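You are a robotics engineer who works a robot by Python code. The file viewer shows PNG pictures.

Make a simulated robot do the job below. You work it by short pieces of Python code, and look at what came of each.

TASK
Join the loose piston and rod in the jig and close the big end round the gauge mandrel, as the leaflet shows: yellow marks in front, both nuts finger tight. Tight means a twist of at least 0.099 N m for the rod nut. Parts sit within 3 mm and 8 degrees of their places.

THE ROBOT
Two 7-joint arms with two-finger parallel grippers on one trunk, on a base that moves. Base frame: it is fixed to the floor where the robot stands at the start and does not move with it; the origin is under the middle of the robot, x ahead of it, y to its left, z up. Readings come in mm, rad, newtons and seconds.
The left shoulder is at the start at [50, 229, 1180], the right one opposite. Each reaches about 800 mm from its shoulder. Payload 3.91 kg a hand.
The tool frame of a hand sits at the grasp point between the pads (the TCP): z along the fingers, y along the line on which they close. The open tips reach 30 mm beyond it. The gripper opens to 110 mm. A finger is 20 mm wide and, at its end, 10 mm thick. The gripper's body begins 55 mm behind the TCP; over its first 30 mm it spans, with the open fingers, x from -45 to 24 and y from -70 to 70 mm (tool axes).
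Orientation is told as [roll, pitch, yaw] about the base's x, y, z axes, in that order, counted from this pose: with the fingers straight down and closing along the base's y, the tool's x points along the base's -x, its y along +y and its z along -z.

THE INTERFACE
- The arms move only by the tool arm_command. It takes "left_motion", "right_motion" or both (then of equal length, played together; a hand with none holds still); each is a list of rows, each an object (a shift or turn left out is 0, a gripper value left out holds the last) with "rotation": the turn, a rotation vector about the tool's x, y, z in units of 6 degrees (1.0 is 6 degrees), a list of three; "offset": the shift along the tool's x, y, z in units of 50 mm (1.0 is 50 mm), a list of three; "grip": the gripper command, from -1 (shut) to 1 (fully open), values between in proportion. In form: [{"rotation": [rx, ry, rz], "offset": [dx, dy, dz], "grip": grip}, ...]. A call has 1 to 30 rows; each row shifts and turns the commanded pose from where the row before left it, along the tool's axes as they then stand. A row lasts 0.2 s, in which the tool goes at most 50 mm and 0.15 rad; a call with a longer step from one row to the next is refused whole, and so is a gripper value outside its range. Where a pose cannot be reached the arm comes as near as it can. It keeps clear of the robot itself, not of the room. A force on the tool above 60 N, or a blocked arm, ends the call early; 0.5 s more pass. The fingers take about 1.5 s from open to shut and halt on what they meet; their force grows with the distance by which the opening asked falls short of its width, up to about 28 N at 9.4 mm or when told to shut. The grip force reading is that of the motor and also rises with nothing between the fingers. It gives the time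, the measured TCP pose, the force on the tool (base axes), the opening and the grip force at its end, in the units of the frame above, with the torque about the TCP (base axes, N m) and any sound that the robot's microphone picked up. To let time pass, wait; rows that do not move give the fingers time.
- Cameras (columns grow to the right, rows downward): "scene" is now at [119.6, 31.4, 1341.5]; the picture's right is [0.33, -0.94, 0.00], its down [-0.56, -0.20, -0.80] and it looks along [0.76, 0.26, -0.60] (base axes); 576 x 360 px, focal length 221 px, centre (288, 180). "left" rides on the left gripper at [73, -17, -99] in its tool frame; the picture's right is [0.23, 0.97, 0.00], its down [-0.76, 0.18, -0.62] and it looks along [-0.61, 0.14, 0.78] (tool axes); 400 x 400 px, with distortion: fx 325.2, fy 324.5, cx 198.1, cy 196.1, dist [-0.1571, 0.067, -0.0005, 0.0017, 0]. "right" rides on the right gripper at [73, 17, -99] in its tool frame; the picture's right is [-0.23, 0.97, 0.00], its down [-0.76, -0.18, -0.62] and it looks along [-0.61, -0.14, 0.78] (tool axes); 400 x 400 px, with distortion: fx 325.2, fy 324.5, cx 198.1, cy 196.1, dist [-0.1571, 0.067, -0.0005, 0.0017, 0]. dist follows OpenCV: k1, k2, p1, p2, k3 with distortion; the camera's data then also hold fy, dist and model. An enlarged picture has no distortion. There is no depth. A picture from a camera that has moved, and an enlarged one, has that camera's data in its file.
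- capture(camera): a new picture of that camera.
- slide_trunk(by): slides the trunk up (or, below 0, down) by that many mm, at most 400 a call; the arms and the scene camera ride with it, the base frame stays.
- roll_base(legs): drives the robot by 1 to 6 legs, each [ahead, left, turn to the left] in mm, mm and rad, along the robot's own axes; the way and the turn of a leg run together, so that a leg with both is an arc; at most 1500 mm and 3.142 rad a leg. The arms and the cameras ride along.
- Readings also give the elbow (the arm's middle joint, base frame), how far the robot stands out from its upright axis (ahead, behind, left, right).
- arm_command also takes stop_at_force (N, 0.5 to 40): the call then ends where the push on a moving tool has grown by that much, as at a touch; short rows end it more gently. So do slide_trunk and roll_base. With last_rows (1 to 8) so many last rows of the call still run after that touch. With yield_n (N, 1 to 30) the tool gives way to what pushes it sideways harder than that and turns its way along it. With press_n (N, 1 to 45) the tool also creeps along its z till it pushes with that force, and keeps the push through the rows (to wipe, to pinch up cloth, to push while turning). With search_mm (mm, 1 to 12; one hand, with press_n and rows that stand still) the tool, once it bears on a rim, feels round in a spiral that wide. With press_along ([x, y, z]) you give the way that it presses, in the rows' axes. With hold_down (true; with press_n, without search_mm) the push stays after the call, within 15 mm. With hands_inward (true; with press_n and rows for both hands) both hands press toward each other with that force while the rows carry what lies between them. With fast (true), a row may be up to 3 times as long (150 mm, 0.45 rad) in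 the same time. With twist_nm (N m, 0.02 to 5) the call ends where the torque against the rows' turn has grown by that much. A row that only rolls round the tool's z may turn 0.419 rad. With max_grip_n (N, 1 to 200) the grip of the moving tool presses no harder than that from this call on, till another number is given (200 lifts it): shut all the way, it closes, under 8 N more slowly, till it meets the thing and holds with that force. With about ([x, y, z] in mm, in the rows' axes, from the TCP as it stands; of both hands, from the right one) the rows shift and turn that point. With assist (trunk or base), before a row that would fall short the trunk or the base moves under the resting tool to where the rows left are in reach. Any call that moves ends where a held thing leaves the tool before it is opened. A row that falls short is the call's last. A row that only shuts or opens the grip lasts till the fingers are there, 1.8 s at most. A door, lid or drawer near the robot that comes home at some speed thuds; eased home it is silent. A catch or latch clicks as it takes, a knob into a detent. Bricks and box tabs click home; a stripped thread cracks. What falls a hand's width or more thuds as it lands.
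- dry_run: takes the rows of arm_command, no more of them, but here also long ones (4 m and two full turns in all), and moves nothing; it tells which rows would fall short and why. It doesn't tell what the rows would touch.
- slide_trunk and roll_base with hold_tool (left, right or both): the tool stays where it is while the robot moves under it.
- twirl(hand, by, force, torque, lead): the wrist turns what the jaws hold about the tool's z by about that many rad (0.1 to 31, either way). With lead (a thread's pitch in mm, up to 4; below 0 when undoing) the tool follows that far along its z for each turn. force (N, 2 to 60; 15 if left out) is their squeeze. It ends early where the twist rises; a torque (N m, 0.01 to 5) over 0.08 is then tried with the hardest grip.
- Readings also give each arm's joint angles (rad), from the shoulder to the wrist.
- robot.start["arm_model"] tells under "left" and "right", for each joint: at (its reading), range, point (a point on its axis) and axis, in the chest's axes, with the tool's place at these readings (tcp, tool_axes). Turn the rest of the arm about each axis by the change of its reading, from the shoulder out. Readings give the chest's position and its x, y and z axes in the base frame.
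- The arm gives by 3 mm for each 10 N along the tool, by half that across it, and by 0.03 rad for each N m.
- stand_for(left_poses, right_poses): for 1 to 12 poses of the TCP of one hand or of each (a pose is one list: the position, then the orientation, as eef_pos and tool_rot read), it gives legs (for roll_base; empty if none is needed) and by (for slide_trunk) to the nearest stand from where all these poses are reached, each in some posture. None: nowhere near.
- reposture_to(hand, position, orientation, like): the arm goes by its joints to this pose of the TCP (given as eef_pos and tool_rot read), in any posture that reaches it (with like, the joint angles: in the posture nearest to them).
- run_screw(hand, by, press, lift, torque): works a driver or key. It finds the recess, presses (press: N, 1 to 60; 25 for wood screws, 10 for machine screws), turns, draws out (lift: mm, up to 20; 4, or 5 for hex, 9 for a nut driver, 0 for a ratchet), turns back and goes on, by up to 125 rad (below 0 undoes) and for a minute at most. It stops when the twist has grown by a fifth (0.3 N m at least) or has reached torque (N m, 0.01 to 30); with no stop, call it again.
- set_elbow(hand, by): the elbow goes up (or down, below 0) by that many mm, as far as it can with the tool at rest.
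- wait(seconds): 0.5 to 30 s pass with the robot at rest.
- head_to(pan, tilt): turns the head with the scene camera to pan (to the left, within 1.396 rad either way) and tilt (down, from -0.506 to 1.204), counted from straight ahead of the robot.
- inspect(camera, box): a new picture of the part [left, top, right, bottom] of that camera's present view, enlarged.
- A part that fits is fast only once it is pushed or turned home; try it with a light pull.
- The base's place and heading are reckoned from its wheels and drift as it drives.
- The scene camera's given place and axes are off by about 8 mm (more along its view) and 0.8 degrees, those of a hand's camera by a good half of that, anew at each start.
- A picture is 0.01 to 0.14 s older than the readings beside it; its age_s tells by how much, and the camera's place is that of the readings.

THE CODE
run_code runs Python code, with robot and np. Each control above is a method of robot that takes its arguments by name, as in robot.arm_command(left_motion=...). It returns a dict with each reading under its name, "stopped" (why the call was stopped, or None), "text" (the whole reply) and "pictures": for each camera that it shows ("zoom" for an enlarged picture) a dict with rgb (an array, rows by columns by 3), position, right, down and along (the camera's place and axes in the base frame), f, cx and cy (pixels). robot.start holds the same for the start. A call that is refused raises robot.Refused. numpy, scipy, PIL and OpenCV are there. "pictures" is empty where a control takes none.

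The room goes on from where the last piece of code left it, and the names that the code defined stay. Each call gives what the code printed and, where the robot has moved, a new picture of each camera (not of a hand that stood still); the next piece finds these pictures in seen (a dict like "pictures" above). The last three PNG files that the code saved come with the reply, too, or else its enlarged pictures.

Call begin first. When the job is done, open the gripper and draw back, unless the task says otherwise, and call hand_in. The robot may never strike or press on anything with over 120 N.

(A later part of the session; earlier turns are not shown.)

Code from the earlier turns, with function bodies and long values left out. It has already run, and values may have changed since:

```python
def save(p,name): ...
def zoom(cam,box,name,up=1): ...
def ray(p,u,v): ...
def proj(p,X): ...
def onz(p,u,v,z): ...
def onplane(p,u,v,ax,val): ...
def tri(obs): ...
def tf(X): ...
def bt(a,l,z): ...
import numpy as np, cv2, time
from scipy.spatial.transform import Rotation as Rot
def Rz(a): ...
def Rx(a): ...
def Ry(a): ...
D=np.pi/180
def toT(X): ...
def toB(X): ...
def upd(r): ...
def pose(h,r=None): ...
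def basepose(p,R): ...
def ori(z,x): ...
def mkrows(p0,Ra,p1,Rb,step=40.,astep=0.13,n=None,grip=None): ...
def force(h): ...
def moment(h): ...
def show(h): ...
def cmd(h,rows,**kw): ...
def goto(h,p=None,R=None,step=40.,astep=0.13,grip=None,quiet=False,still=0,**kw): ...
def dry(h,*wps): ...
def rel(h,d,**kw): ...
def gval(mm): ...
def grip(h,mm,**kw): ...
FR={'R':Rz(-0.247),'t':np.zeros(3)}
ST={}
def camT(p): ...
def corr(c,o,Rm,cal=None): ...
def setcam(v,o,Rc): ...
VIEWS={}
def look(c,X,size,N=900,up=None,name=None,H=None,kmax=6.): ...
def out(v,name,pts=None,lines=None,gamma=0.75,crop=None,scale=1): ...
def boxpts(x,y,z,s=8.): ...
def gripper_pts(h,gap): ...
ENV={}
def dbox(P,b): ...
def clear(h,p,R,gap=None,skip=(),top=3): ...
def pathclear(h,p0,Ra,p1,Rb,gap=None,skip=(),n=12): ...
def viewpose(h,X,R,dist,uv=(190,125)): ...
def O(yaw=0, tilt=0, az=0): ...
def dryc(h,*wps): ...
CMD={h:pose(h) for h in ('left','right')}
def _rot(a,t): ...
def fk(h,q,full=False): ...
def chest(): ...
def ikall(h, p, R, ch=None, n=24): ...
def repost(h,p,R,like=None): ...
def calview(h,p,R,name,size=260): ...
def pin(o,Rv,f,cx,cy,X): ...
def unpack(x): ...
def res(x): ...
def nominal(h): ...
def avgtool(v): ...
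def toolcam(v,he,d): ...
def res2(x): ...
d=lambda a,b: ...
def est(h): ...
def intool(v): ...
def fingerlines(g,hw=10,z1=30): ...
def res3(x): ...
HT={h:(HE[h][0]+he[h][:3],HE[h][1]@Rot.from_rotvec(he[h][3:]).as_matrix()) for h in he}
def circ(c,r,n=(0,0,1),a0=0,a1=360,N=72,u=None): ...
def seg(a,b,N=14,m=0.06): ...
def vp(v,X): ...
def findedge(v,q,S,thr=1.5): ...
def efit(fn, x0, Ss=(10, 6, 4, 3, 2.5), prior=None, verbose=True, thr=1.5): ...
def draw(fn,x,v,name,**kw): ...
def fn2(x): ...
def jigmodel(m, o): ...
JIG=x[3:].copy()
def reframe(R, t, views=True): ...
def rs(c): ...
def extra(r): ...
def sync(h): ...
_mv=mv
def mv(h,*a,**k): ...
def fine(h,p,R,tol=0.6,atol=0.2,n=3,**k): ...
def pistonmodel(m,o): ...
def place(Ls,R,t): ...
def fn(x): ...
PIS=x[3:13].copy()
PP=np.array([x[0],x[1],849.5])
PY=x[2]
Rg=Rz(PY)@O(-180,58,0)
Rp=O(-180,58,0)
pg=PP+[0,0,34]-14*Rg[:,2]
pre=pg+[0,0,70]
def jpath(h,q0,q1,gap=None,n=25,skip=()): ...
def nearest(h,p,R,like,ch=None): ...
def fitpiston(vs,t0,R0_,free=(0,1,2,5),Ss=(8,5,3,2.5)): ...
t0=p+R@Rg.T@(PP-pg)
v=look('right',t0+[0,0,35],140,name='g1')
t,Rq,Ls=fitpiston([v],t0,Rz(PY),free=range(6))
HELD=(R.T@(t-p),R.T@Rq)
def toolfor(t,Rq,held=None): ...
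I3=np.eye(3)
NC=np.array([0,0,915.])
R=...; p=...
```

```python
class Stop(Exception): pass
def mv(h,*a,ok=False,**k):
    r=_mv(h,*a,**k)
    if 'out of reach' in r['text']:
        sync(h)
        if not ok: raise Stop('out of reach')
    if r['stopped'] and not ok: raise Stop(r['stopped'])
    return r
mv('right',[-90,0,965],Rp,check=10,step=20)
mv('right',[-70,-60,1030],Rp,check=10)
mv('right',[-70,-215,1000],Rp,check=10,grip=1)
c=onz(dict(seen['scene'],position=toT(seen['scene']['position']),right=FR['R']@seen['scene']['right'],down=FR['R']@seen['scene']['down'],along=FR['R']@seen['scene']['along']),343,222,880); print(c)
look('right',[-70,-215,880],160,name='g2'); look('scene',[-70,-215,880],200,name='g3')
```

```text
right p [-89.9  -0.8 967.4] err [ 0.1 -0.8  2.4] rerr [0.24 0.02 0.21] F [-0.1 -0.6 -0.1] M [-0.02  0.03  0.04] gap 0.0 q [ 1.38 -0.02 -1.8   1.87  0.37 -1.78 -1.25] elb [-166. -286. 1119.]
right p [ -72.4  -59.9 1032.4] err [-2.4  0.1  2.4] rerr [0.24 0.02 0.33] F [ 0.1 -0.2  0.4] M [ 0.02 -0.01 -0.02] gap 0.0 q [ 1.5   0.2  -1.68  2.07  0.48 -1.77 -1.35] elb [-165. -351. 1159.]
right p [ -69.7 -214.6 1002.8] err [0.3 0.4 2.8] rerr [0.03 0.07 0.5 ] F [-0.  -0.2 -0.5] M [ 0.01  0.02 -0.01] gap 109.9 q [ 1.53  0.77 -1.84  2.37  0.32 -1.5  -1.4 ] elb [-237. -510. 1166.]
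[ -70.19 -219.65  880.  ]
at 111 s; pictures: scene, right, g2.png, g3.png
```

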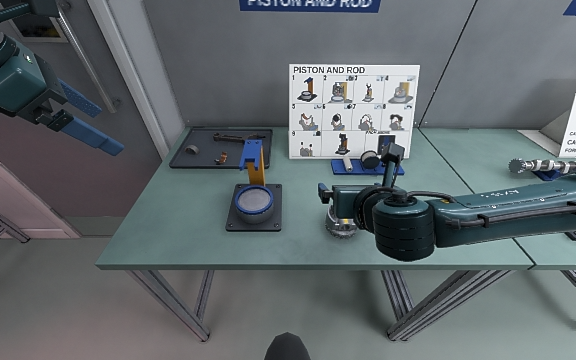

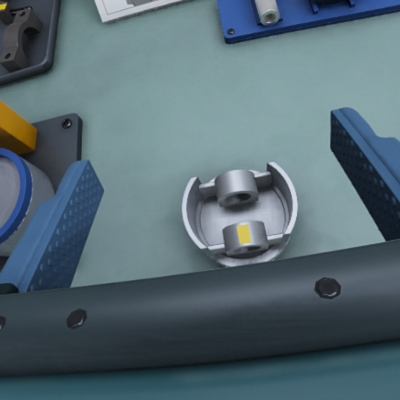

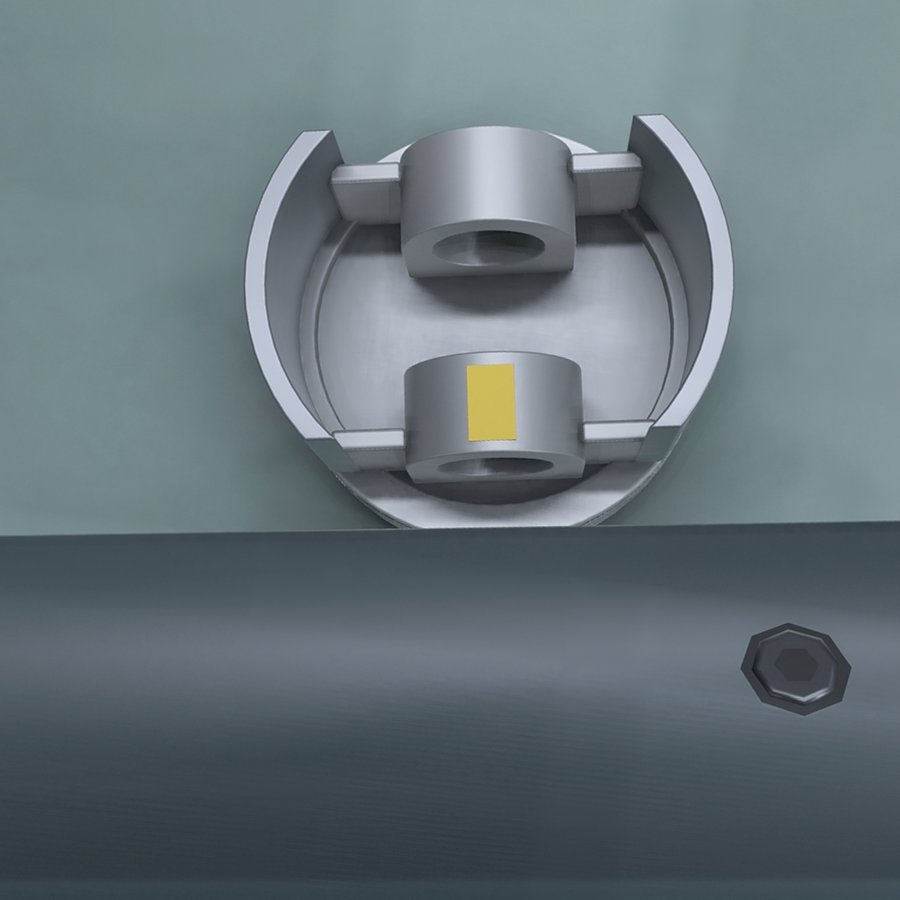

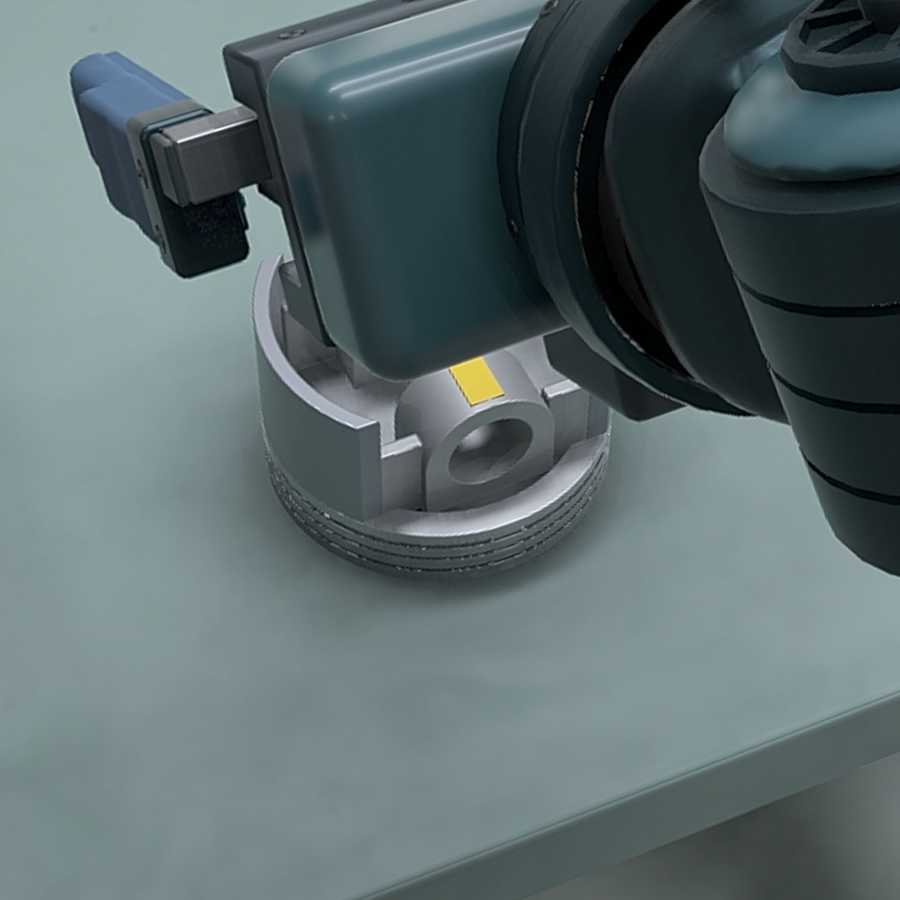

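```python
v=VIEWS['g2']; cs=[onz(v,*u,900) for u in((302,132),(305,438),(663,115),(683,426))]; c=np.mean(cs,0); print(c)
t,R,Ls=fitpiston([v],np.r_[c[:2],849.8],Rz(2.3*D)); out(v,'a',lines=[L for _,L in Ls])
PP=np.array([t[0],t[1],849.8]); PY=Rot.from_matrix(R).as_rotvec()[2]
ENV['piston']=('cyl',PP[0],PP[1],40.7,850,900)
Rg=Rz(PY)@O(-180,58,0); pg=PP+[0,0,35]-5*Rg[:,2]; print(clear('right',pg,Rg,110,top=5))
sync('right'); mv('right',pg+[0,0,60],Rg,check=8); fine('right',pg+[0,0,60],Rg,n=1)
mv('right',pg,Rg,step=15,check=8); fine('right',pg,Rg)
del ENV['piston']
grip('right',86); grip('right',0); cmd('right',[{}]*2)
def heldpiston(name=None):
    global HELD
    p,R=est('right'); t0=p+R@HELD[0]
    v=look('right',t0+[0,0,35],130,N=700); t,Rq,Ls=fitpiston([v],t0,R@HELD[1],free=range(6),Ss=(12,8,5,3,2.5))
    if name: out(v,name,lines=[L for _,L in Ls])
    p,R=v['avg']; old=HELD; HELD=(R.T@(t-p),R.T@Rq); print('   in hand',HELD[0],'change',HELD[0]-old[0],Rot.from_matrix(HELD[1]@old[1].T).as_rotvec()/D,'gap',ST['right_finger_gap'],'t',ST['time_s']); return v
HELD=(Rg.T@(PP-pg),Rg.T@Rz(PY)); heldpiston()
mv('right',CMD['right'][0]+[0,0,7],step=4); heldpiston()
mv('right',CMD['right'][0]+[0,-40,0],step=10); heldpiston()
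mv('right',CMD['right'][0]+[0,90,0],step=23); heldpiston('b')
```

```text
[ -44.05 -222.38  900.  ]
   fit n 246 of 256 median px 0.28 inl 0.88
   piston at [ -43.85 -222.29  849.14] rot deg [0.   0.   1.42]
[(13.1, 'f+', 'table'), (13.1, 'f-', 'table'), (14.3, 'f+', 'piston'), (14.3, 'f-', 'piston'), (17.5, 'body', 'piston')]
right p [ -49.6 -221.3  947.3] err [-1.5  1.1 -0.1] rerr [-0.43  0.   -0.28] F [ 0.1 -0.2 -0.1] M [0.03 0.   0.01] gap 109.9 q [ 1.42  0.76 -1.92  2.23  0.16 -1.37 -1.37] elb [-240. -510. 1136.]
right fine 1 at [ -46.81 -223.81  947.27] err [ 1.28 -1.42 -0.18] rerr [ 0.08  0.03 -0.17] F [-0.3 -0.  -0.2] q [ 1.43  0.76 -1.92  2.23  0.16 -1.36 -1.37]
right p [ -49.  -220.9  889.3] err [-1.   1.4  1.9] rerr [ 0.   -0.04  0.12] F [ 0.6  0.2 -0.2] M [-0.01  0.01 -0.01] gap 109.9 q [ 1.29  0.73 -1.97  2.12 -0.   -1.31 -1.3 ] elb [-240. -502. 1104.]
right fine 3 at [ -47.19 -220.9   886.2 ] err [ 0.9   1.49 -1.25] rerr [ 0.06 -0.05 -0.28] F [0.3 0.3 0.8] q [ 1.29  0.72 -1.97  2.11  0.   -1.32 -1.29]
right gap 85.9 gf 0.1 F [-0.3  0.7 -1. ]
right gap 81.6 gf 27.9 F [-0.6  0.5  0. ]
   fit n 219 of 256 median px 0.2 inl 0.95
   piston at [ -44.53 -220.69  850.03] rot deg [0.07 0.33 1.57]
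   in hand [-29.23  -0.11  21.62] change [ 0.45 -0.11 -1.93] [ 0.08 -0.34 -0.03] gap 81.6 t 118.1
right p [ -46.4 -219.9  894.8] err [0.8 1.  1.6] rerr [0.   0.13 0.27] F [ 0.3  0.  -3.4] M [ 0.02  0.   -0.01] gap 81.6 q [ 1.3   0.72 -1.96  2.13  0.02 -1.32 -1.31] elb [-239. -501. 1105.]
   fit n 219 of 256 median px 0.2 inl 0.95
   piston at [ -43.41 -220.38  857.01] rot deg [0.08 0.34 1.51]
   in hand [-29.21  -0.11  21.65] change [ 0.02 -0.01  0.03] [0.01 0.04 0.  ] gap 81.6 t 119.1
right p [ -46.9 -260.3  893.5] err [0.3 0.6 0.3] rerr [0.   0.13 0.39] F [ 0.3 -0.1 -4.1] M [0.   0.01 0.03] gap 81.6 q [ 1.32  0.86 -1.98  2.15 -0.02 -1.22 -1.32] elb [-268. -535. 1117.]
   fit n 220 of 256 median px 0.19 inl 0.96
   piston at [ -42.92 -261.69  856.66] rot deg [0.08 0.39 1.57]
   in hand [-29.21  -0.11  21.62] change [-0.    0.01 -0.03] [-0.03 -0.02  0.01] gap 81.6 t 120.6
right p [ -49.3 -170.   893.1] err [-2.1  0.9 -0.1] rerr [0.   0.13 0.27] F [ 0.3  0.5 -3.6] M [ 0.01  0.02 -0.06] gap 81.6 q [ 1.28  0.56 -1.92  2.07  0.07 -1.43 -1.3 ] elb [-213. -457. 1093.]
   fit n 219 of 256 median px 0.22 inl 0.94
   piston at [ -45.98 -171.61  856.37] rot deg [0.1  0.33 1.52]
   in hand [-29.21  -0.13  21.65] change [-0.   -0.02  0.02] [ 0.07  0.   -0.  ] gap 81.6 t 122.0
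at 122 s; pictures: scene, right, a.png, b.png
```

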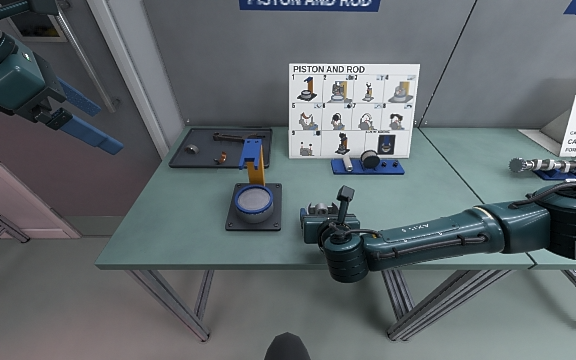

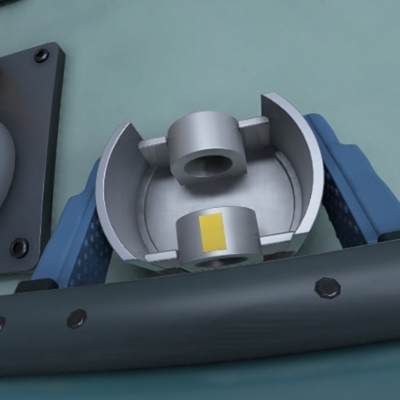

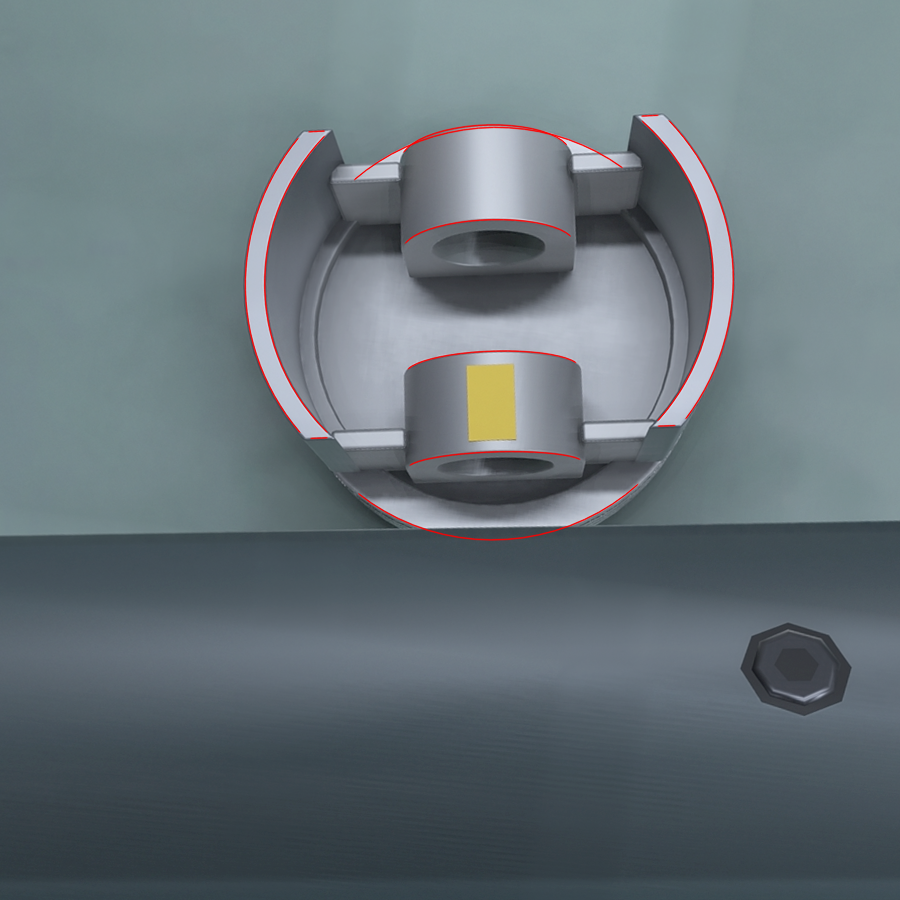

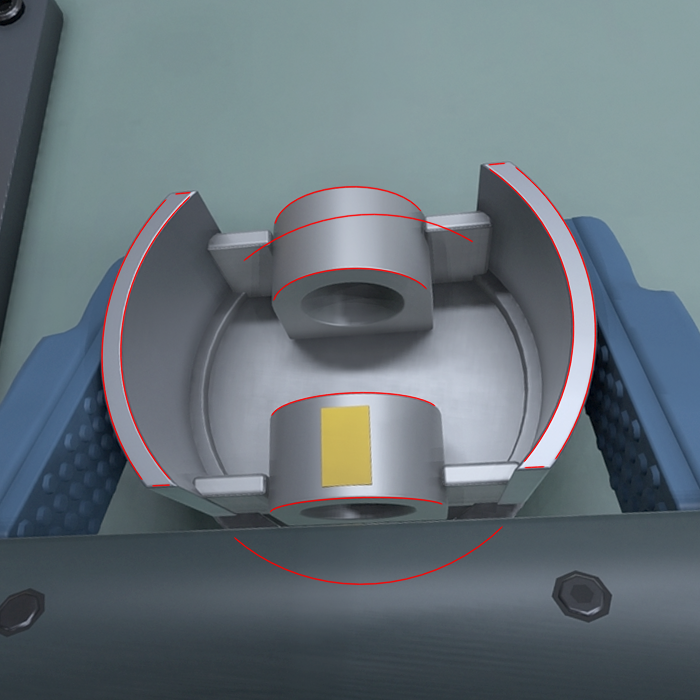

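```python
sync('left'); R=O(90,75,-90); p=viewpose('left',NC,R,290)
mv('left',p+[0,40,80],R,check=30); mv('left',p,R,check=30)
sync('right')
P1=toolfor([-50,-150,915],I3); P2=toolfor([-45,0,915],I3); P3=toolfor([0,0,911],I3)
print(clear('right',*P3),clear('right',*toolfor([0,0,894],I3),gap=100))
mv('right',*P1,check=8,step=12); mv('right',*P2,check=8,step=12); mv('right',*P3,check=8,step=8)
heldpiston()
def regjig(v,free=range(6),Ss=(8,5,3,2.5),name=None,w=1.):
    # refine the view's camera pose on the jig; returns the correction
    o0=v['position'].copy(); A0=np.stack([v['right'],v['down'],v['along']],1); Ls=jigmodel(JIG,o0); c=np.array([0,0,930.])
    def fn(x):
        R=Rot.from_rotvec(x[3:]).as_matrix(); return [(v,(L-c)@R.T+c+x[:3]) for L in Ls]
    x=efit(fn,np.zeros(6),Ss,prior=lambda x:w*np.r_[x[:3]/1.,x[3:]/0.002])
    R=Rot.from_rotvec(x[3:]).as_matrix(); print('   jig seen shifted',x[:3],x[3:]/D)
    v['position']=R.T@(o0-c-x[:3])+c; A=R.T@A0; v['right'],v['down'],v['along']=A.T
    if name: out(v,name,lines=Ls)
    return x
v=look('left',[0,0,935],230,name='a'); regjig(v)
p,R=est('right'); t,Rq,Ls=fitpiston([v],p+R@HELD[0],R@HELD[1],free=(0,1,2,5)); print('by right readings',p+R@HELD[0]); out(v,'a',lines=[L for _,L in Ls]+jigmodel(JIG,v['position']))
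```

```text
left p [   4.2  180.3 1088.3] err [-1.1 -1.5  0.1] rerr [-0.12 -0.22  0.29] F [ 0.1 -0.  -0.3] M [0.   0.   0.02] gap 110.0 q [ 1.61  1.05 -1.78  1.26 -0.15  1.32 -1.68] elb [-290.  410. 1184.]
left p [   5.   142.2 1008.3] err [-0.3  0.4  0.1] rerr [-0.23 -0.19  0.46] F [ 0.4 -0.3 -0.2] M [ 0.01  0.02 -0.01] gap 110.0 q [ 1.44  0.97 -1.79  1.27 -0.12  1.19 -1.83] elb [-273.  391. 1156.]
[(19.9, 'f-', 'nest'), (20.0, 'f+', 'nest'), (23.9, 'body', 'fork')] [(5.6, 'f-', 'nest'), (5.8, 'f+', 'nest'), (18.8, 'cam', 'fork')]
right p [ -54.1 -149.9  951.8] err [-1.1  0.2  0.6] rerr [0.11 0.1  0.04] F [ 0.1 -0.1 -3.5] M [ 0.02 -0.05 -0.02] gap 81.6 q [ 1.35  0.5  -1.83  2.14  0.2  -1.57 -1.34] elb [-201. -440. 1119.]
right p [-44.7  -1.2 951.6] err [ 3.4 -1.1  0.4] rerr [0.11 0.1  0.04] F [ 0.3 -0.1 -3.7] M [0.02 0.03 0.03] gap 81.6 q [ 1.29  0.02 -1.75  1.73  0.27 -1.66 -1.37] elb [-175. -294. 1097.]
right p [ -2.8  -0.9 946.7] err [ 0.3 -0.8 -0.5] rerr [0.11 0.1  0.15] F [ 0.5 -0.  -3.5] M [-0.02  0.01  0.  ] gap 81.6 q [ 1.3   0.02 -1.74  1.59  0.28 -1.52 -1.42] elb [-173. -295. 1096.]
   fit n 211 of 256 median px 0.27 inl 0.91
   piston at [  1.17  -1.9  909.66] rot deg [-0.04 -0.02  0.13]
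   in hand [-29.17   0.    21.68] change [0.04 0.13 0.03] [-0.09  0.09 -0.13] gap 81.6 t 132.4
   fit n 205 of 350 median px 0.33 inl 0.87
   jig seen shifted [-0.45  0.47  0.44] [ 0.01  0.1  -0.01]
   fit n 232 of 256 median px 0.39 inl 0.84
   piston at [  0.87  -2.37 909.64] rot deg [-0.04 -0.02 -0.5 ]
by right readings [  1.17  -1.9  909.66]
at 132 s; pictures: scene, right, left, a.png
```

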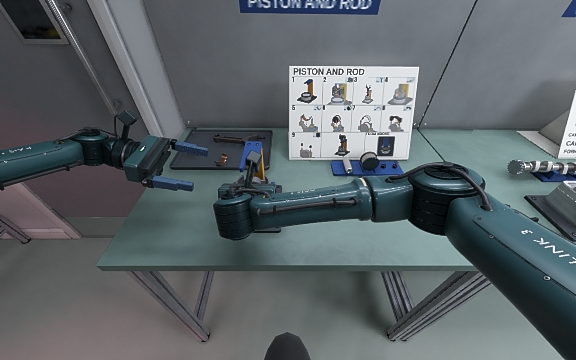

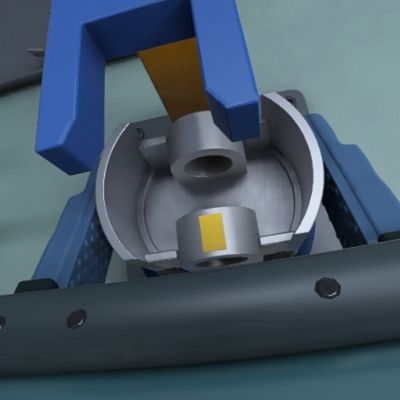

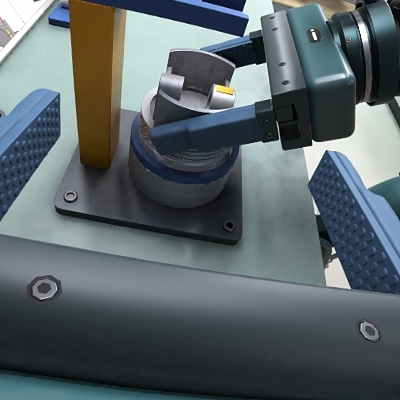

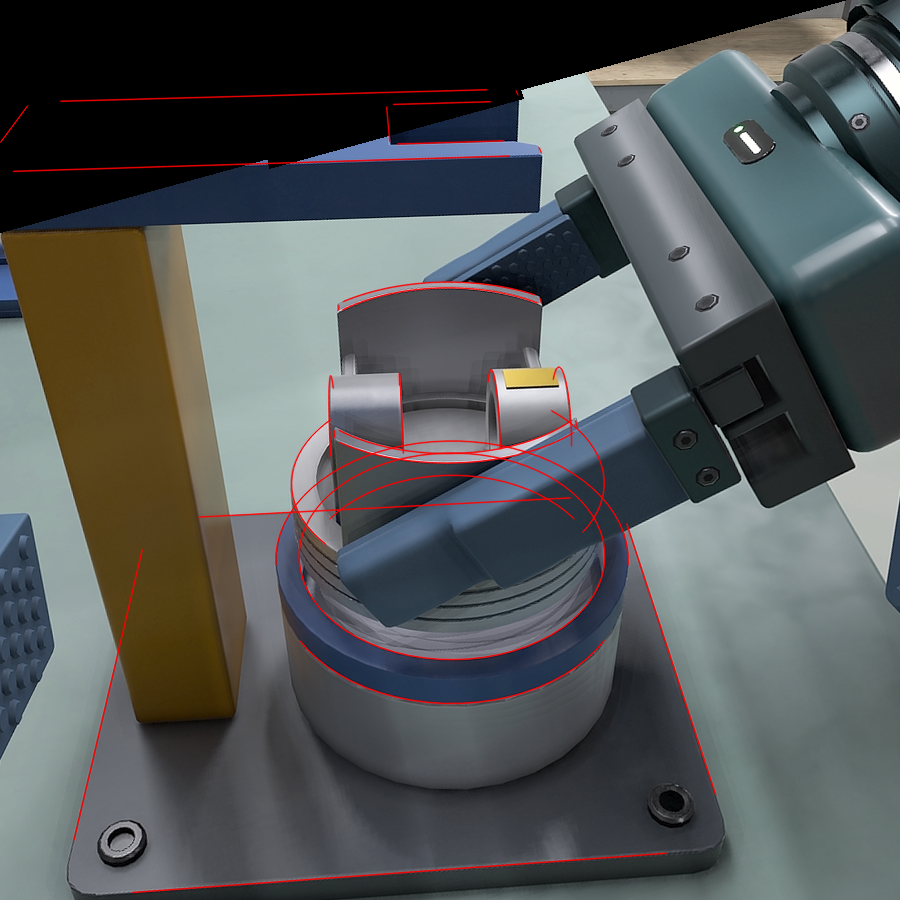

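```python
def dmv(h,d,still=2,step=5.,**k):
    p,R=CMD[h]; return mv(h,p+np.array(d,float),R,step=step,still=still,quiet=True,**k)
def forkedges():
    zf,zt,ri,ro,zk,hw,xt,xn,xk,hs,zp,py,px0,px1=JIG; L=[seg([xn,-hs,zk],[xn,hs,zk],10)]
    for s in(1,-1): L+=[seg([xt,s*hw,zk],[25,s*hw,zk],14),seg([xt+5,s*hs,zk],[xn,s*hs,zk],8),seg([xt,s*hw,zk],[xt,s*(hs+3),zk],6,.2)]
    return L
def measpiston():
    vl=look('left',[0,0,915],200,N=800,kmax=3); regjig(vl,Ss=(6,3,2.5))
    p,R=est('right'); t0=p+R@HELD[0]; Rq=R@HELD[1]
    vr=look('right',[0,0,1019],70,N=600,kmax=2.5); p,R=vr['avg']
    Lp=place(pistonmodel(PIS,vl['position']-t0),Rq,t0)
    def fn(x): return [(vl,L+x) for L in Lp]+[(vr,L-x) for L in forkedges()]
    x=efit(fn,np.zeros(3),(16,10,6,3),verbose=False); print('PISTON',t0+x,'readings',t0,'tool only',pose('right')[0]+R@HELD[0]); return t0+x
t=measpiston()
for d in ([0,1,0],[0,1,0],[-1,0,0],[0,0,-2]):
    dmv('right',d); t1=measpiston(); print('cmd',d,'moved',t1-t); t=t1
```

```text
fit n 198 of 350 median px 0.35 inl 0.84
   jig seen shifted [-0.41  0.53  0.52] [ 0.01  0.12 -0.02]
PISTON [  0.91  -2.07 909.85] readings [  1.17  -1.9  909.66] tool only [  0.32  -0.85 910.49]
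   fit n 197 of 350 median px 0.39 inl 0.84
   jig seen shifted [-0.45  0.63  0.52] [-0.01  0.12 -0.01]
PISTON [  0.77  -0.99 910.06] readings [  0.99  -1.22 910.16] tool only [  1.32   0.34 910.2 ]
cmd [0, 1, 0] moved [-0.14  1.07  0.21]
   fit n 186 of 350 median px 0.32 inl 0.88
   jig seen shifted [-0.47  0.62  0.55] [-0.01  0.12 -0.05]
PISTON [  1.09   0.06 909.96] readings [  1.83  -0.08 909.08] tool only [  1.62   1.17 909.39]
cmd [0, 1, 0] moved [ 0.32  1.06 -0.1 ]
   fit n 192 of 350 median px 0.36 inl 0.83
   jig seen shifted [-0.49  0.55  0.52] [ 0.03  0.12 -0.05]
PISTON [  0.23   0.36 911.15] readings [  1.29   0.47 911.19] tool only [  0.58   0.9  911.78]
cmd [-1, 0, 0] moved [-0.86  0.3   1.19]
   fit n 186 of 350 median px 0.32 inl 0.87
   jig seen shifted [-0.41  0.56  0.55] [-0.01  0.12 -0.01]
PISTON [  0.84   0.17 909.15] readings [  1.43  -0.25 909.47] tool only [  1.1    1.18 910.59]
cmd [0, 0, -2] moved [ 0.62 -0.19 -2.  ]
at 135 s; pictures: scene, 675_zoom.png, 676_zoom.png, 677_zoom.png
```

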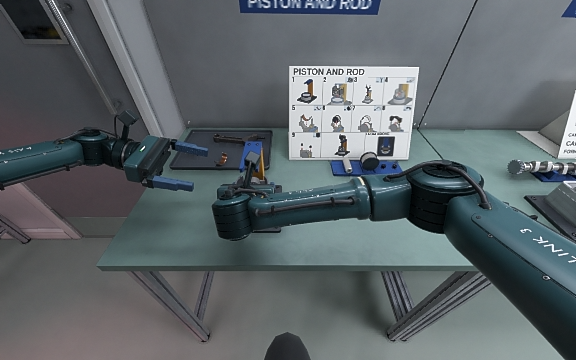

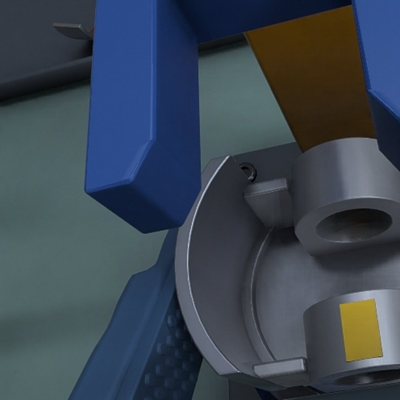

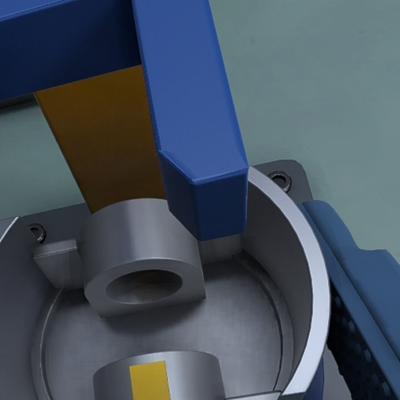

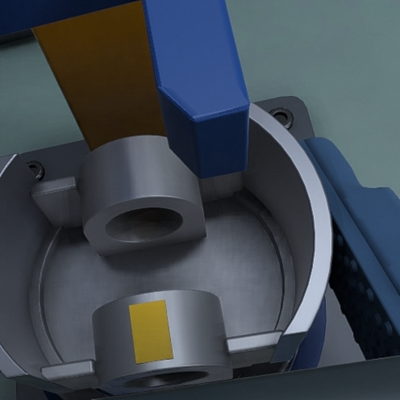

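```python
dmv('right',[-0.8,-0.1,-4],step=2); t=measpiston()
r=dmv('right',[-t[0],-t[1],-5],step=1.5,stop_at_force=6,ok=True); print(force('right'),moment('right')); t=measpiston()
if not r['stopped']:
    r=dmv('right',[-t[0]*.5,-t[1]*.5,-(t[2]-892.5)],step=1.5,stop_at_force=5,ok=True); print(force('right'),moment('right')); t=measpiston()
look('left',[0,0,915],160,name='a')
```

```text
fit n 198 of 350 median px 0.34 inl 0.79
   jig seen shifted [-0.34  0.79  0.86] [-0.2   0.13 -0.  ]
PISTON [  0.35   0.51 904.27] readings [  0.7    0.24 904.83] tool only [  0.78   1.49 906.09]
[-0.18  0.46 -3.4 ] [-0.02  0.04 -0.02]
   fit n 196 of 350 median px 0.43 inl 0.81
   jig seen shifted [-0.52  0.52  0.51] [ 0.04  0.11 -0.02]
PISTON [  0.3    0.05 899.46] readings [  0.72   0.44 899.22] tool only [  0.29   1.62 900.79]
   > stopped in row 7 (right hand): the force on the tool changed by as much as was asked; the commanded pose now lies on the row's line, as far along as the tool got
STOPPED stopped in row 7 (right hand): the force on the tool changed by as much as was asked; the commanded pose now lies on the row's line, as far along as the tool got
   CMD reset to reading
[ 0.39 -0.1  -1.9 ] [-0.01  0.09 -0.03]
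   fit n 199 of 350 median px 0.41 inl 0.86
   jig seen shifted [-0.49  0.52  0.57] [ 0.01  0.11 -0.01]
PISTON [ -0.04  -0.29 895.32] readings [  0.24  -0.48 894.71] tool only [ -0.16   1.42 894.98]
at 140 s; pictures: scene, right, a.png
```

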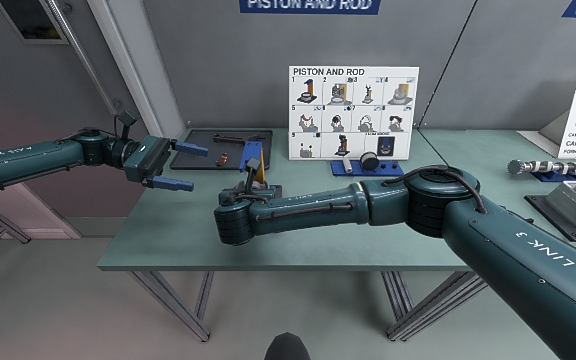

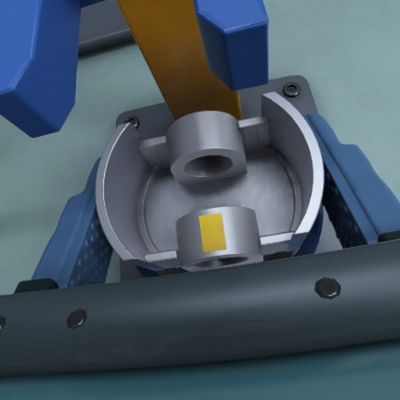

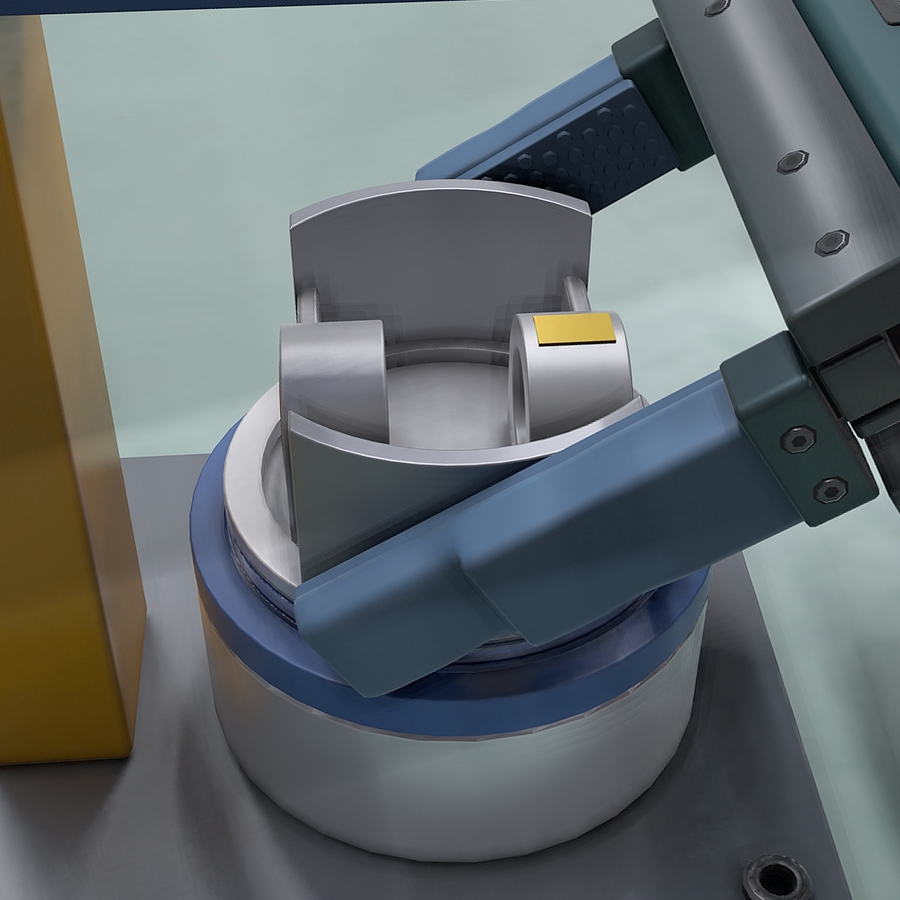

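```python
r=dmv('right',[0,0,-1],step=1,still=3); print(FR['R']@np.array(r['right_mean force']),moment('right')); t=measpiston()
grip('right',102)
dmv('right',[-20,0,8],step=10); mv('right',CMD['right'][0]+[-70,0,20],step=20,check=8)
vr=look('right',[0,0,935],170,name='n0'); regjig(vr)
vl=look('left',[0,0,925],170,name='n1'); regjig(vl)
t,Rq,Ls=fitpiston([vr,vl],np.array([0,0,894.5]),I3,free=range(6)); out(vr,'a',lines=[L for w,L in Ls if w is vr]); PN=(t,Rq)
```

```text
[-0.37 -0.06 -2.78] [0.   0.05 0.02]
   fit n 201 of 350 median px 0.39 inl 0.83
   jig seen shifted [-0.37  0.52  0.56] [0.01 0.11 0.02]
PISTON [  0.15  -0.68 895.11] readings [  0.53  -0.53 894.8 ] tool only [  0.09   1.36 895.09]
right gap 101.7 gf 0.1 F [ 0.2 -0.1 -0.1]
right p [-94.9   1.4 958.1] err [-1.7 -0.  -0.1] rerr [ 0.    0.   -0.11] F [-0.1 -0.3  0.2] M [-0.03  0.03 -0.01] gap 101.7 q [ 1.28 -0.02 -1.76  1.86  0.27 -1.81 -1.31] elb [-177. -288. 1091.]
   fit n 166 of 350 median px 0.49 inl 0.81
   jig seen shifted [ 0.13 -0.06  0.12] [-0.02 -0.19 -0.03]
   fit n 171 of 350 median px 0.35 inl 0.77
   jig seen shifted [-0.63  0.39 -0.02] [ 0.    0.25 -0.05]
   fit n 545 of 562 median px 0.53 inl 0.72
   piston at [  0.25  -0.26 895.21] rot deg [ 0.13  0.18 -0.19]
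at 144 s; pictures: scene, right, n0.png, n1.png, a.png
```

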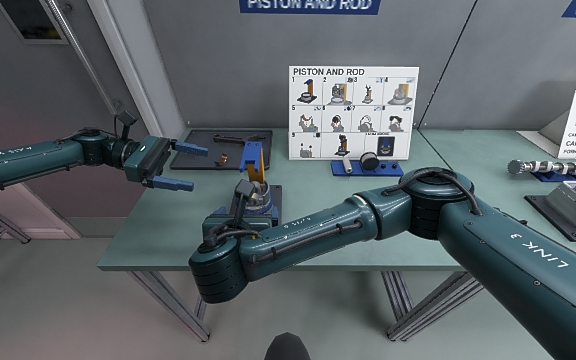

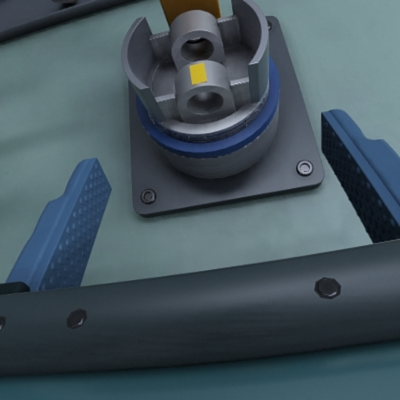

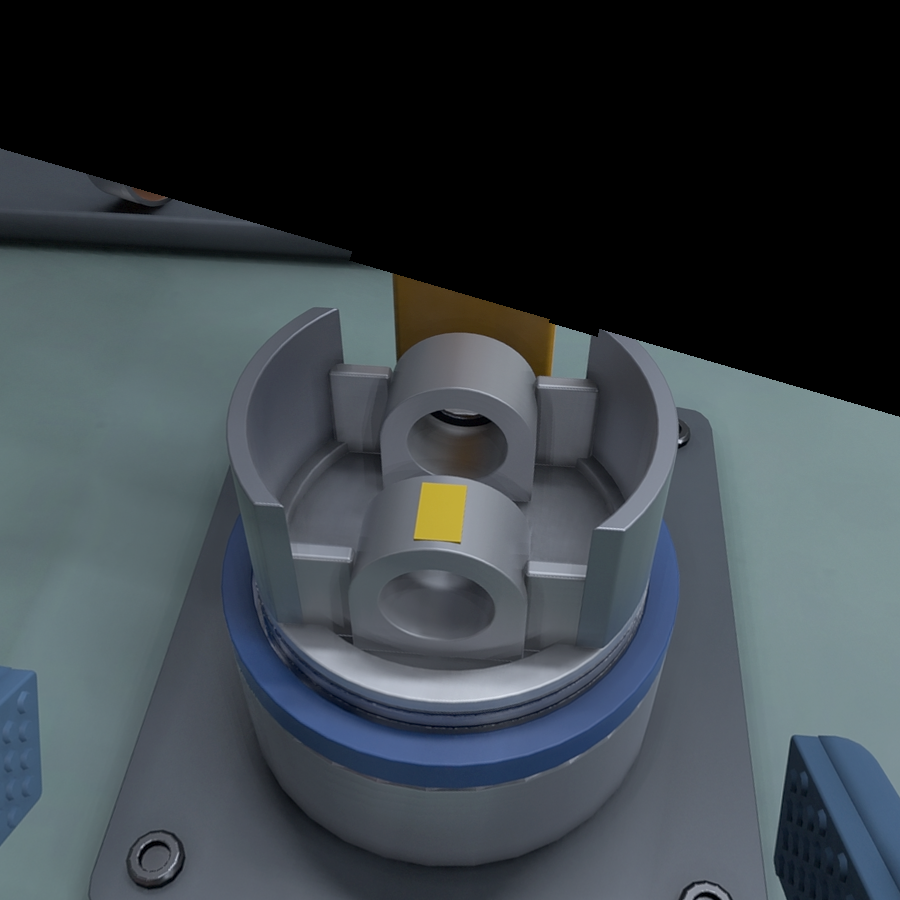

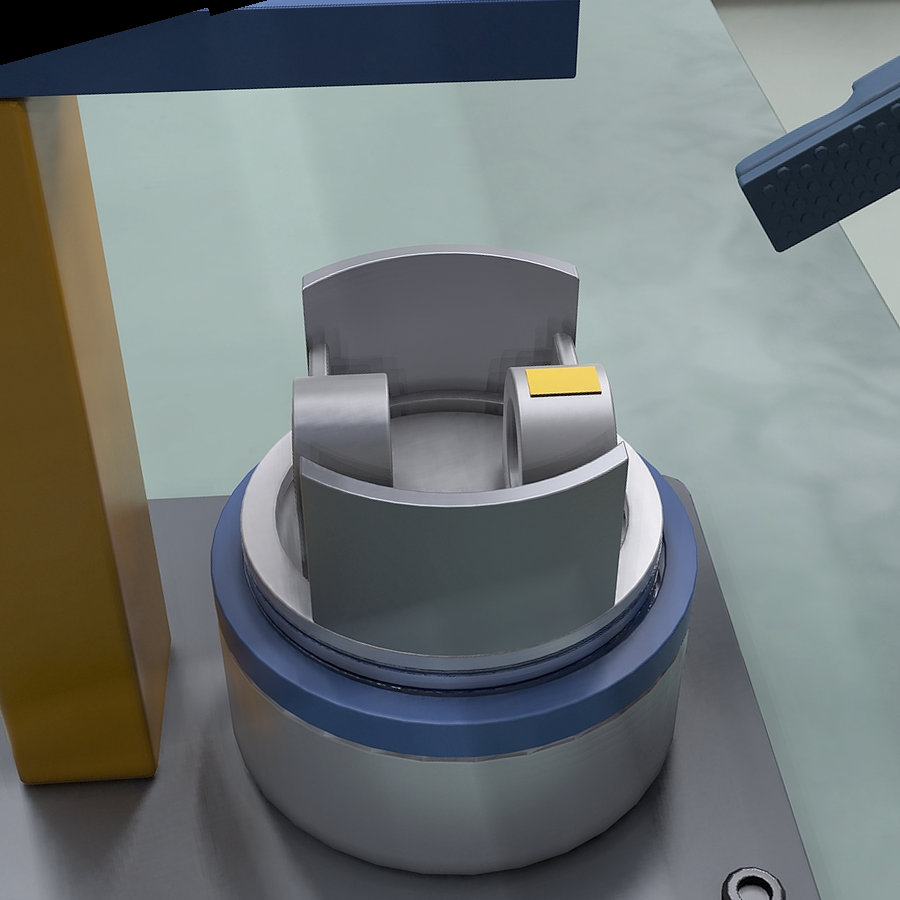

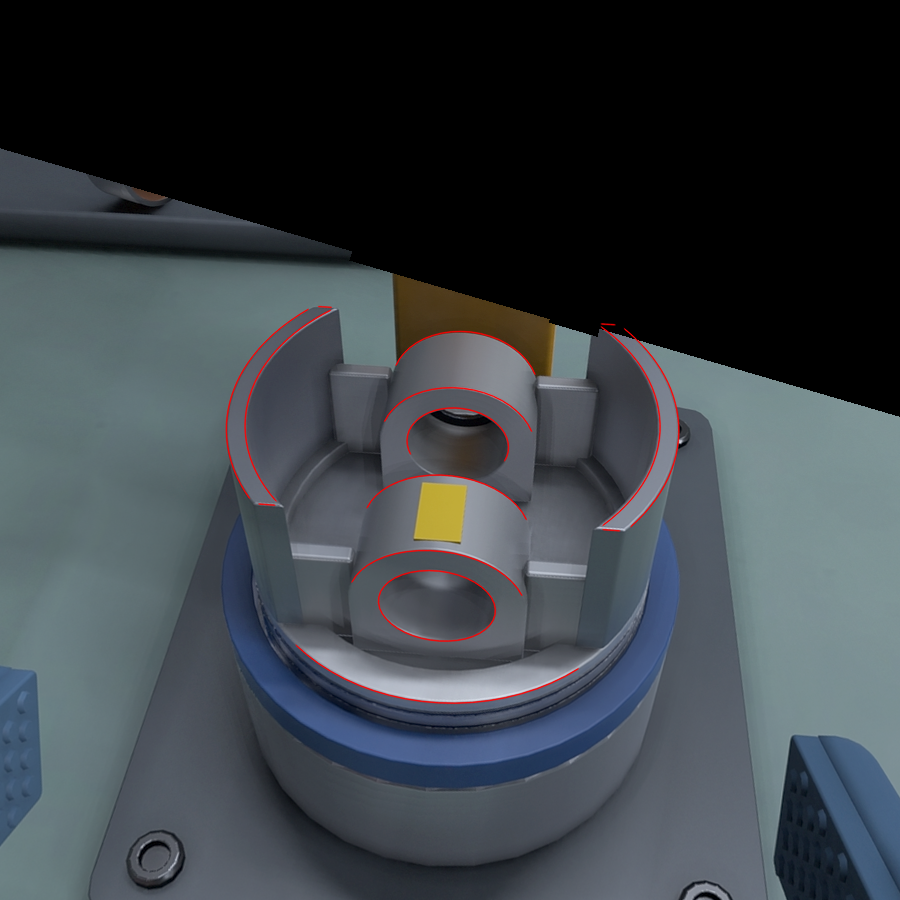

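```python
ENV['piston']=('cyl',0,0,41,894,946)
s2=VIEWS['s2']
print('small end',tri([(s2,519,230),(VIEWS['cl1'],179,193),(VIEWS['cr1'],153,187),(VIEWS['cr2'],461,87)]))
print('far stud tip',tri([(s2,989,332),(VIEWS['cl2'],52,46),(VIEWS['cr2'],743,172)]))
print('cap holes',tri([(VIEWS['cl2'],104,134),(VIEWS['cr0'],264,29),(VIEWS['cr2'],672,223)]),tri([(VIEWS['cl2'],146,237),(VIEWS['cr0'],271,141),(VIEWS['cr3'],59,259)]))
print('shell lo',onz(s2,505,505,855),'shell up',onz(s2,262,295,877))
print('tray',onz(s2,30,432,862),onz(s2,310,138,862),onz(s2,1075,262,862),onz(s2,968,632,862),'wall',onz(s2,265,112,850),onz(s2,1190,258,850))
print('leaflet top',onplane(VIEWS['s3'],145,75,1,-93))
sc=robot.capture(camera='scene')['pictures']['scene']
print(chest())
```

```text
small end (array([352.43, 181.88, 874.2 ]), [0.78, 0.2, 0.75, 0.52])
far stud tip (array([354.39,  -1.53, 863.95]), [0.89, 1.13, 0.43])
cap holes (array([259.89,   8.73, 878.49]), [0.16, 0.19, 0.03]) (array([191.56,  20.32, 879.29]), [0.21, 0.09, 0.13])
shell lo [207.49 136.29 855.  ] shell up [272.82 254.21 877.  ]
tray [185.64 302.86 862.  ] [419.5  300.22 862.  ] [421.53 -25.02 862.  ] [182.55 -24.9  862.  ] wall [456.99 339.18 850.  ] [461.13 -67.46 850.  ]
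leaflet top [365.77 -93.   898.69]
(array([-517.16,  -76.87, 1184.3 ]), array([[ 1.  ,  0.02,  0.  ],
       [-0.02,  1.  , -0.  ],
       [-0.  ,  0.  ,  1.  ]]))
at 144 s; pictures: none, as the robot has not moved
```

```python
ENV.update(tray=([182,-25,850],[422,303,882]),wall=([457,-1500,800],[500,400,2000]),leaflet=([232,-520,850],[380,-90,1160]))
sync('right'); sync('left')
mv('right',[-110,-120,1010],O(-180,58,10),check=15)
mv('right',[-60,-400,1120],O(-180,50,0),check=30,ok=True)
mv('left',[0,170,1130],O(90,45,-60),check=30)
def standq(left=None,right=None):
    kw={}
    if left: kw['left_poses']=[sum(basepose(*P),[]) for P in left]
    if right: kw['right_poses']=[sum(basepose(*P),[]) for P in right]
    q=robot.stand_for(**kw); print(q['text'].replace('\n',' ')); return q
standq([([330,45,868],O(90-8)),([330,45,960],O(90-8))])
standq([([330,45,868],O(-90-8)),([330,45,960],O(-90-8))])
standq([([335,100,868],O(90-8))])
print(ST['stands out'],ST['robot x, y, heading'],ST['trunk travel left (down, up)'])
```

```text
right p [-112.6 -119.9 1011.2] err [-2.6  0.1  1.2] rerr [ 0.19 -0.18  0.02] F [-0.5 -0.5 -0.2] M [0.   0.01 0.03] gap 101.7 q [ 1.36  0.49 -1.69  2.37  0.27 -1.67 -1.31] elb [-198. -439. 1122.]
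right p [ -58.6 -400.3 1120.6] err [ 1.4 -0.3  0.6] rerr [ 0.26 -0.13 -0.21] F [ 0.1 -0.7 -0. ] M [-0.02  0.01 -0.01] gap 101.7 q [ 1.65  1.43 -1.44  2.28  1.04 -1.16 -2.19] elb [-413. -609. 1191.]
left p [   0.9  170.7 1129.9] err [ 0.9  0.7 -0.1] rerr [-0.07 -0.42  0.19] F [-0.3  0.2  0. ] M [ 0.02  0.   -0.01] gap 110.0 q [ 2.08  1.16 -1.97  1.72 -0.93  0.93 -1.17] elb [-334.  426. 1250.]
legs: [[150.0, 75.0, 0.0], [0.0, 0.0, -1.047]] by: 0.0
legs: [[150.0, 75.0, 0.0], [0.0, 0.0, -1.047]] by: 0.0
legs: [[150.0, 75.0, 0.0], [0.0, 0.0, -1.047]] by: -100.0
[588.0, 295.0, 572.0, 596.0] [141.7, 212.4, 0.244] [-404.0, 99.0]
at 150 s; pictures: scene, right, left
```

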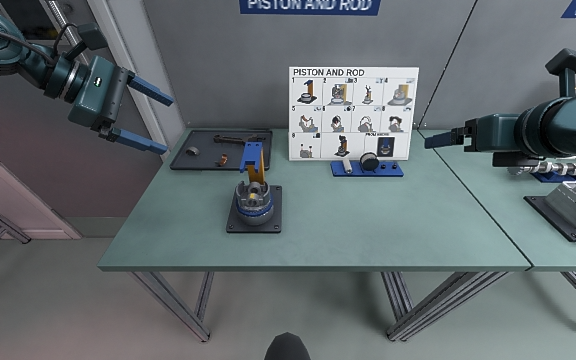

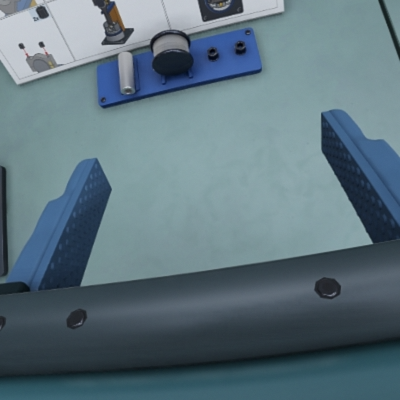

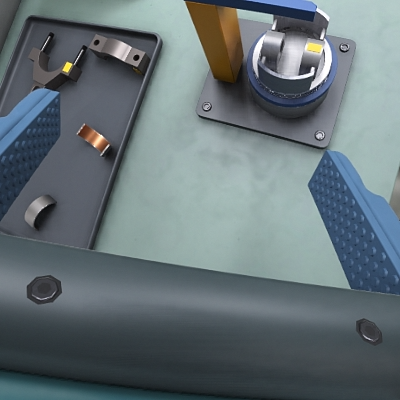

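```python
Xb=np.array([-400,-80,700.])
for R in (O(150,30,-90),O(120,25,-110),O(170,20,-100)):
    p=np.array([-130,300,1080.]); o,Rm=HT['left']; d_=Rm.T@R.T@(Xb-(p+R@o)); print(d_[:2]/d_[2]*325+198); dryc('left',(p,R))
```

```text
[303.49 122.6 ]
every row is in reach
[368.09  -6.4 ]
every row is in reach
[302.96 143.37]
every row is in reach
at 150 s; pictures: scene
```

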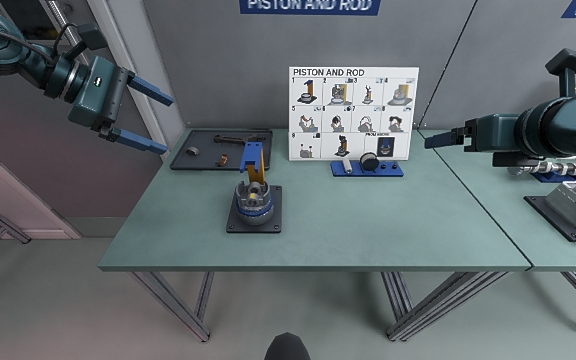

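```python
R=O(150,35,-115); mv('left',[-130,300,1080],R,check=30)
vb=look('left',[-380,-80,720],900,name='body',kmax=2.5)
L=[np.array([[x_,-78+y_,z_] for x_,y_ in [(-517+r_*np.cos(a),r_*np.sin(a)) for a in np.linspace(-1.2,1.6,30)]]) for r_,z_ in[(150,850),(200,850),(250,850)]]
out(vb,'body',lines=L)
```

```text
left p [-129.9  299.8 1078.7] err [ 0.1 -0.2 -1.3] rerr [0.01 0.13 0.09] F [-0.3  0.2  0. ] M [-0.02 -0.    0.02] gap 110.0 q [ 2.21  1.32 -2.18  1.58 -0.82  1.7  -0.25] elb [-380.  450. 1225.]
at 153 s; pictures: scene, left, body.png
```

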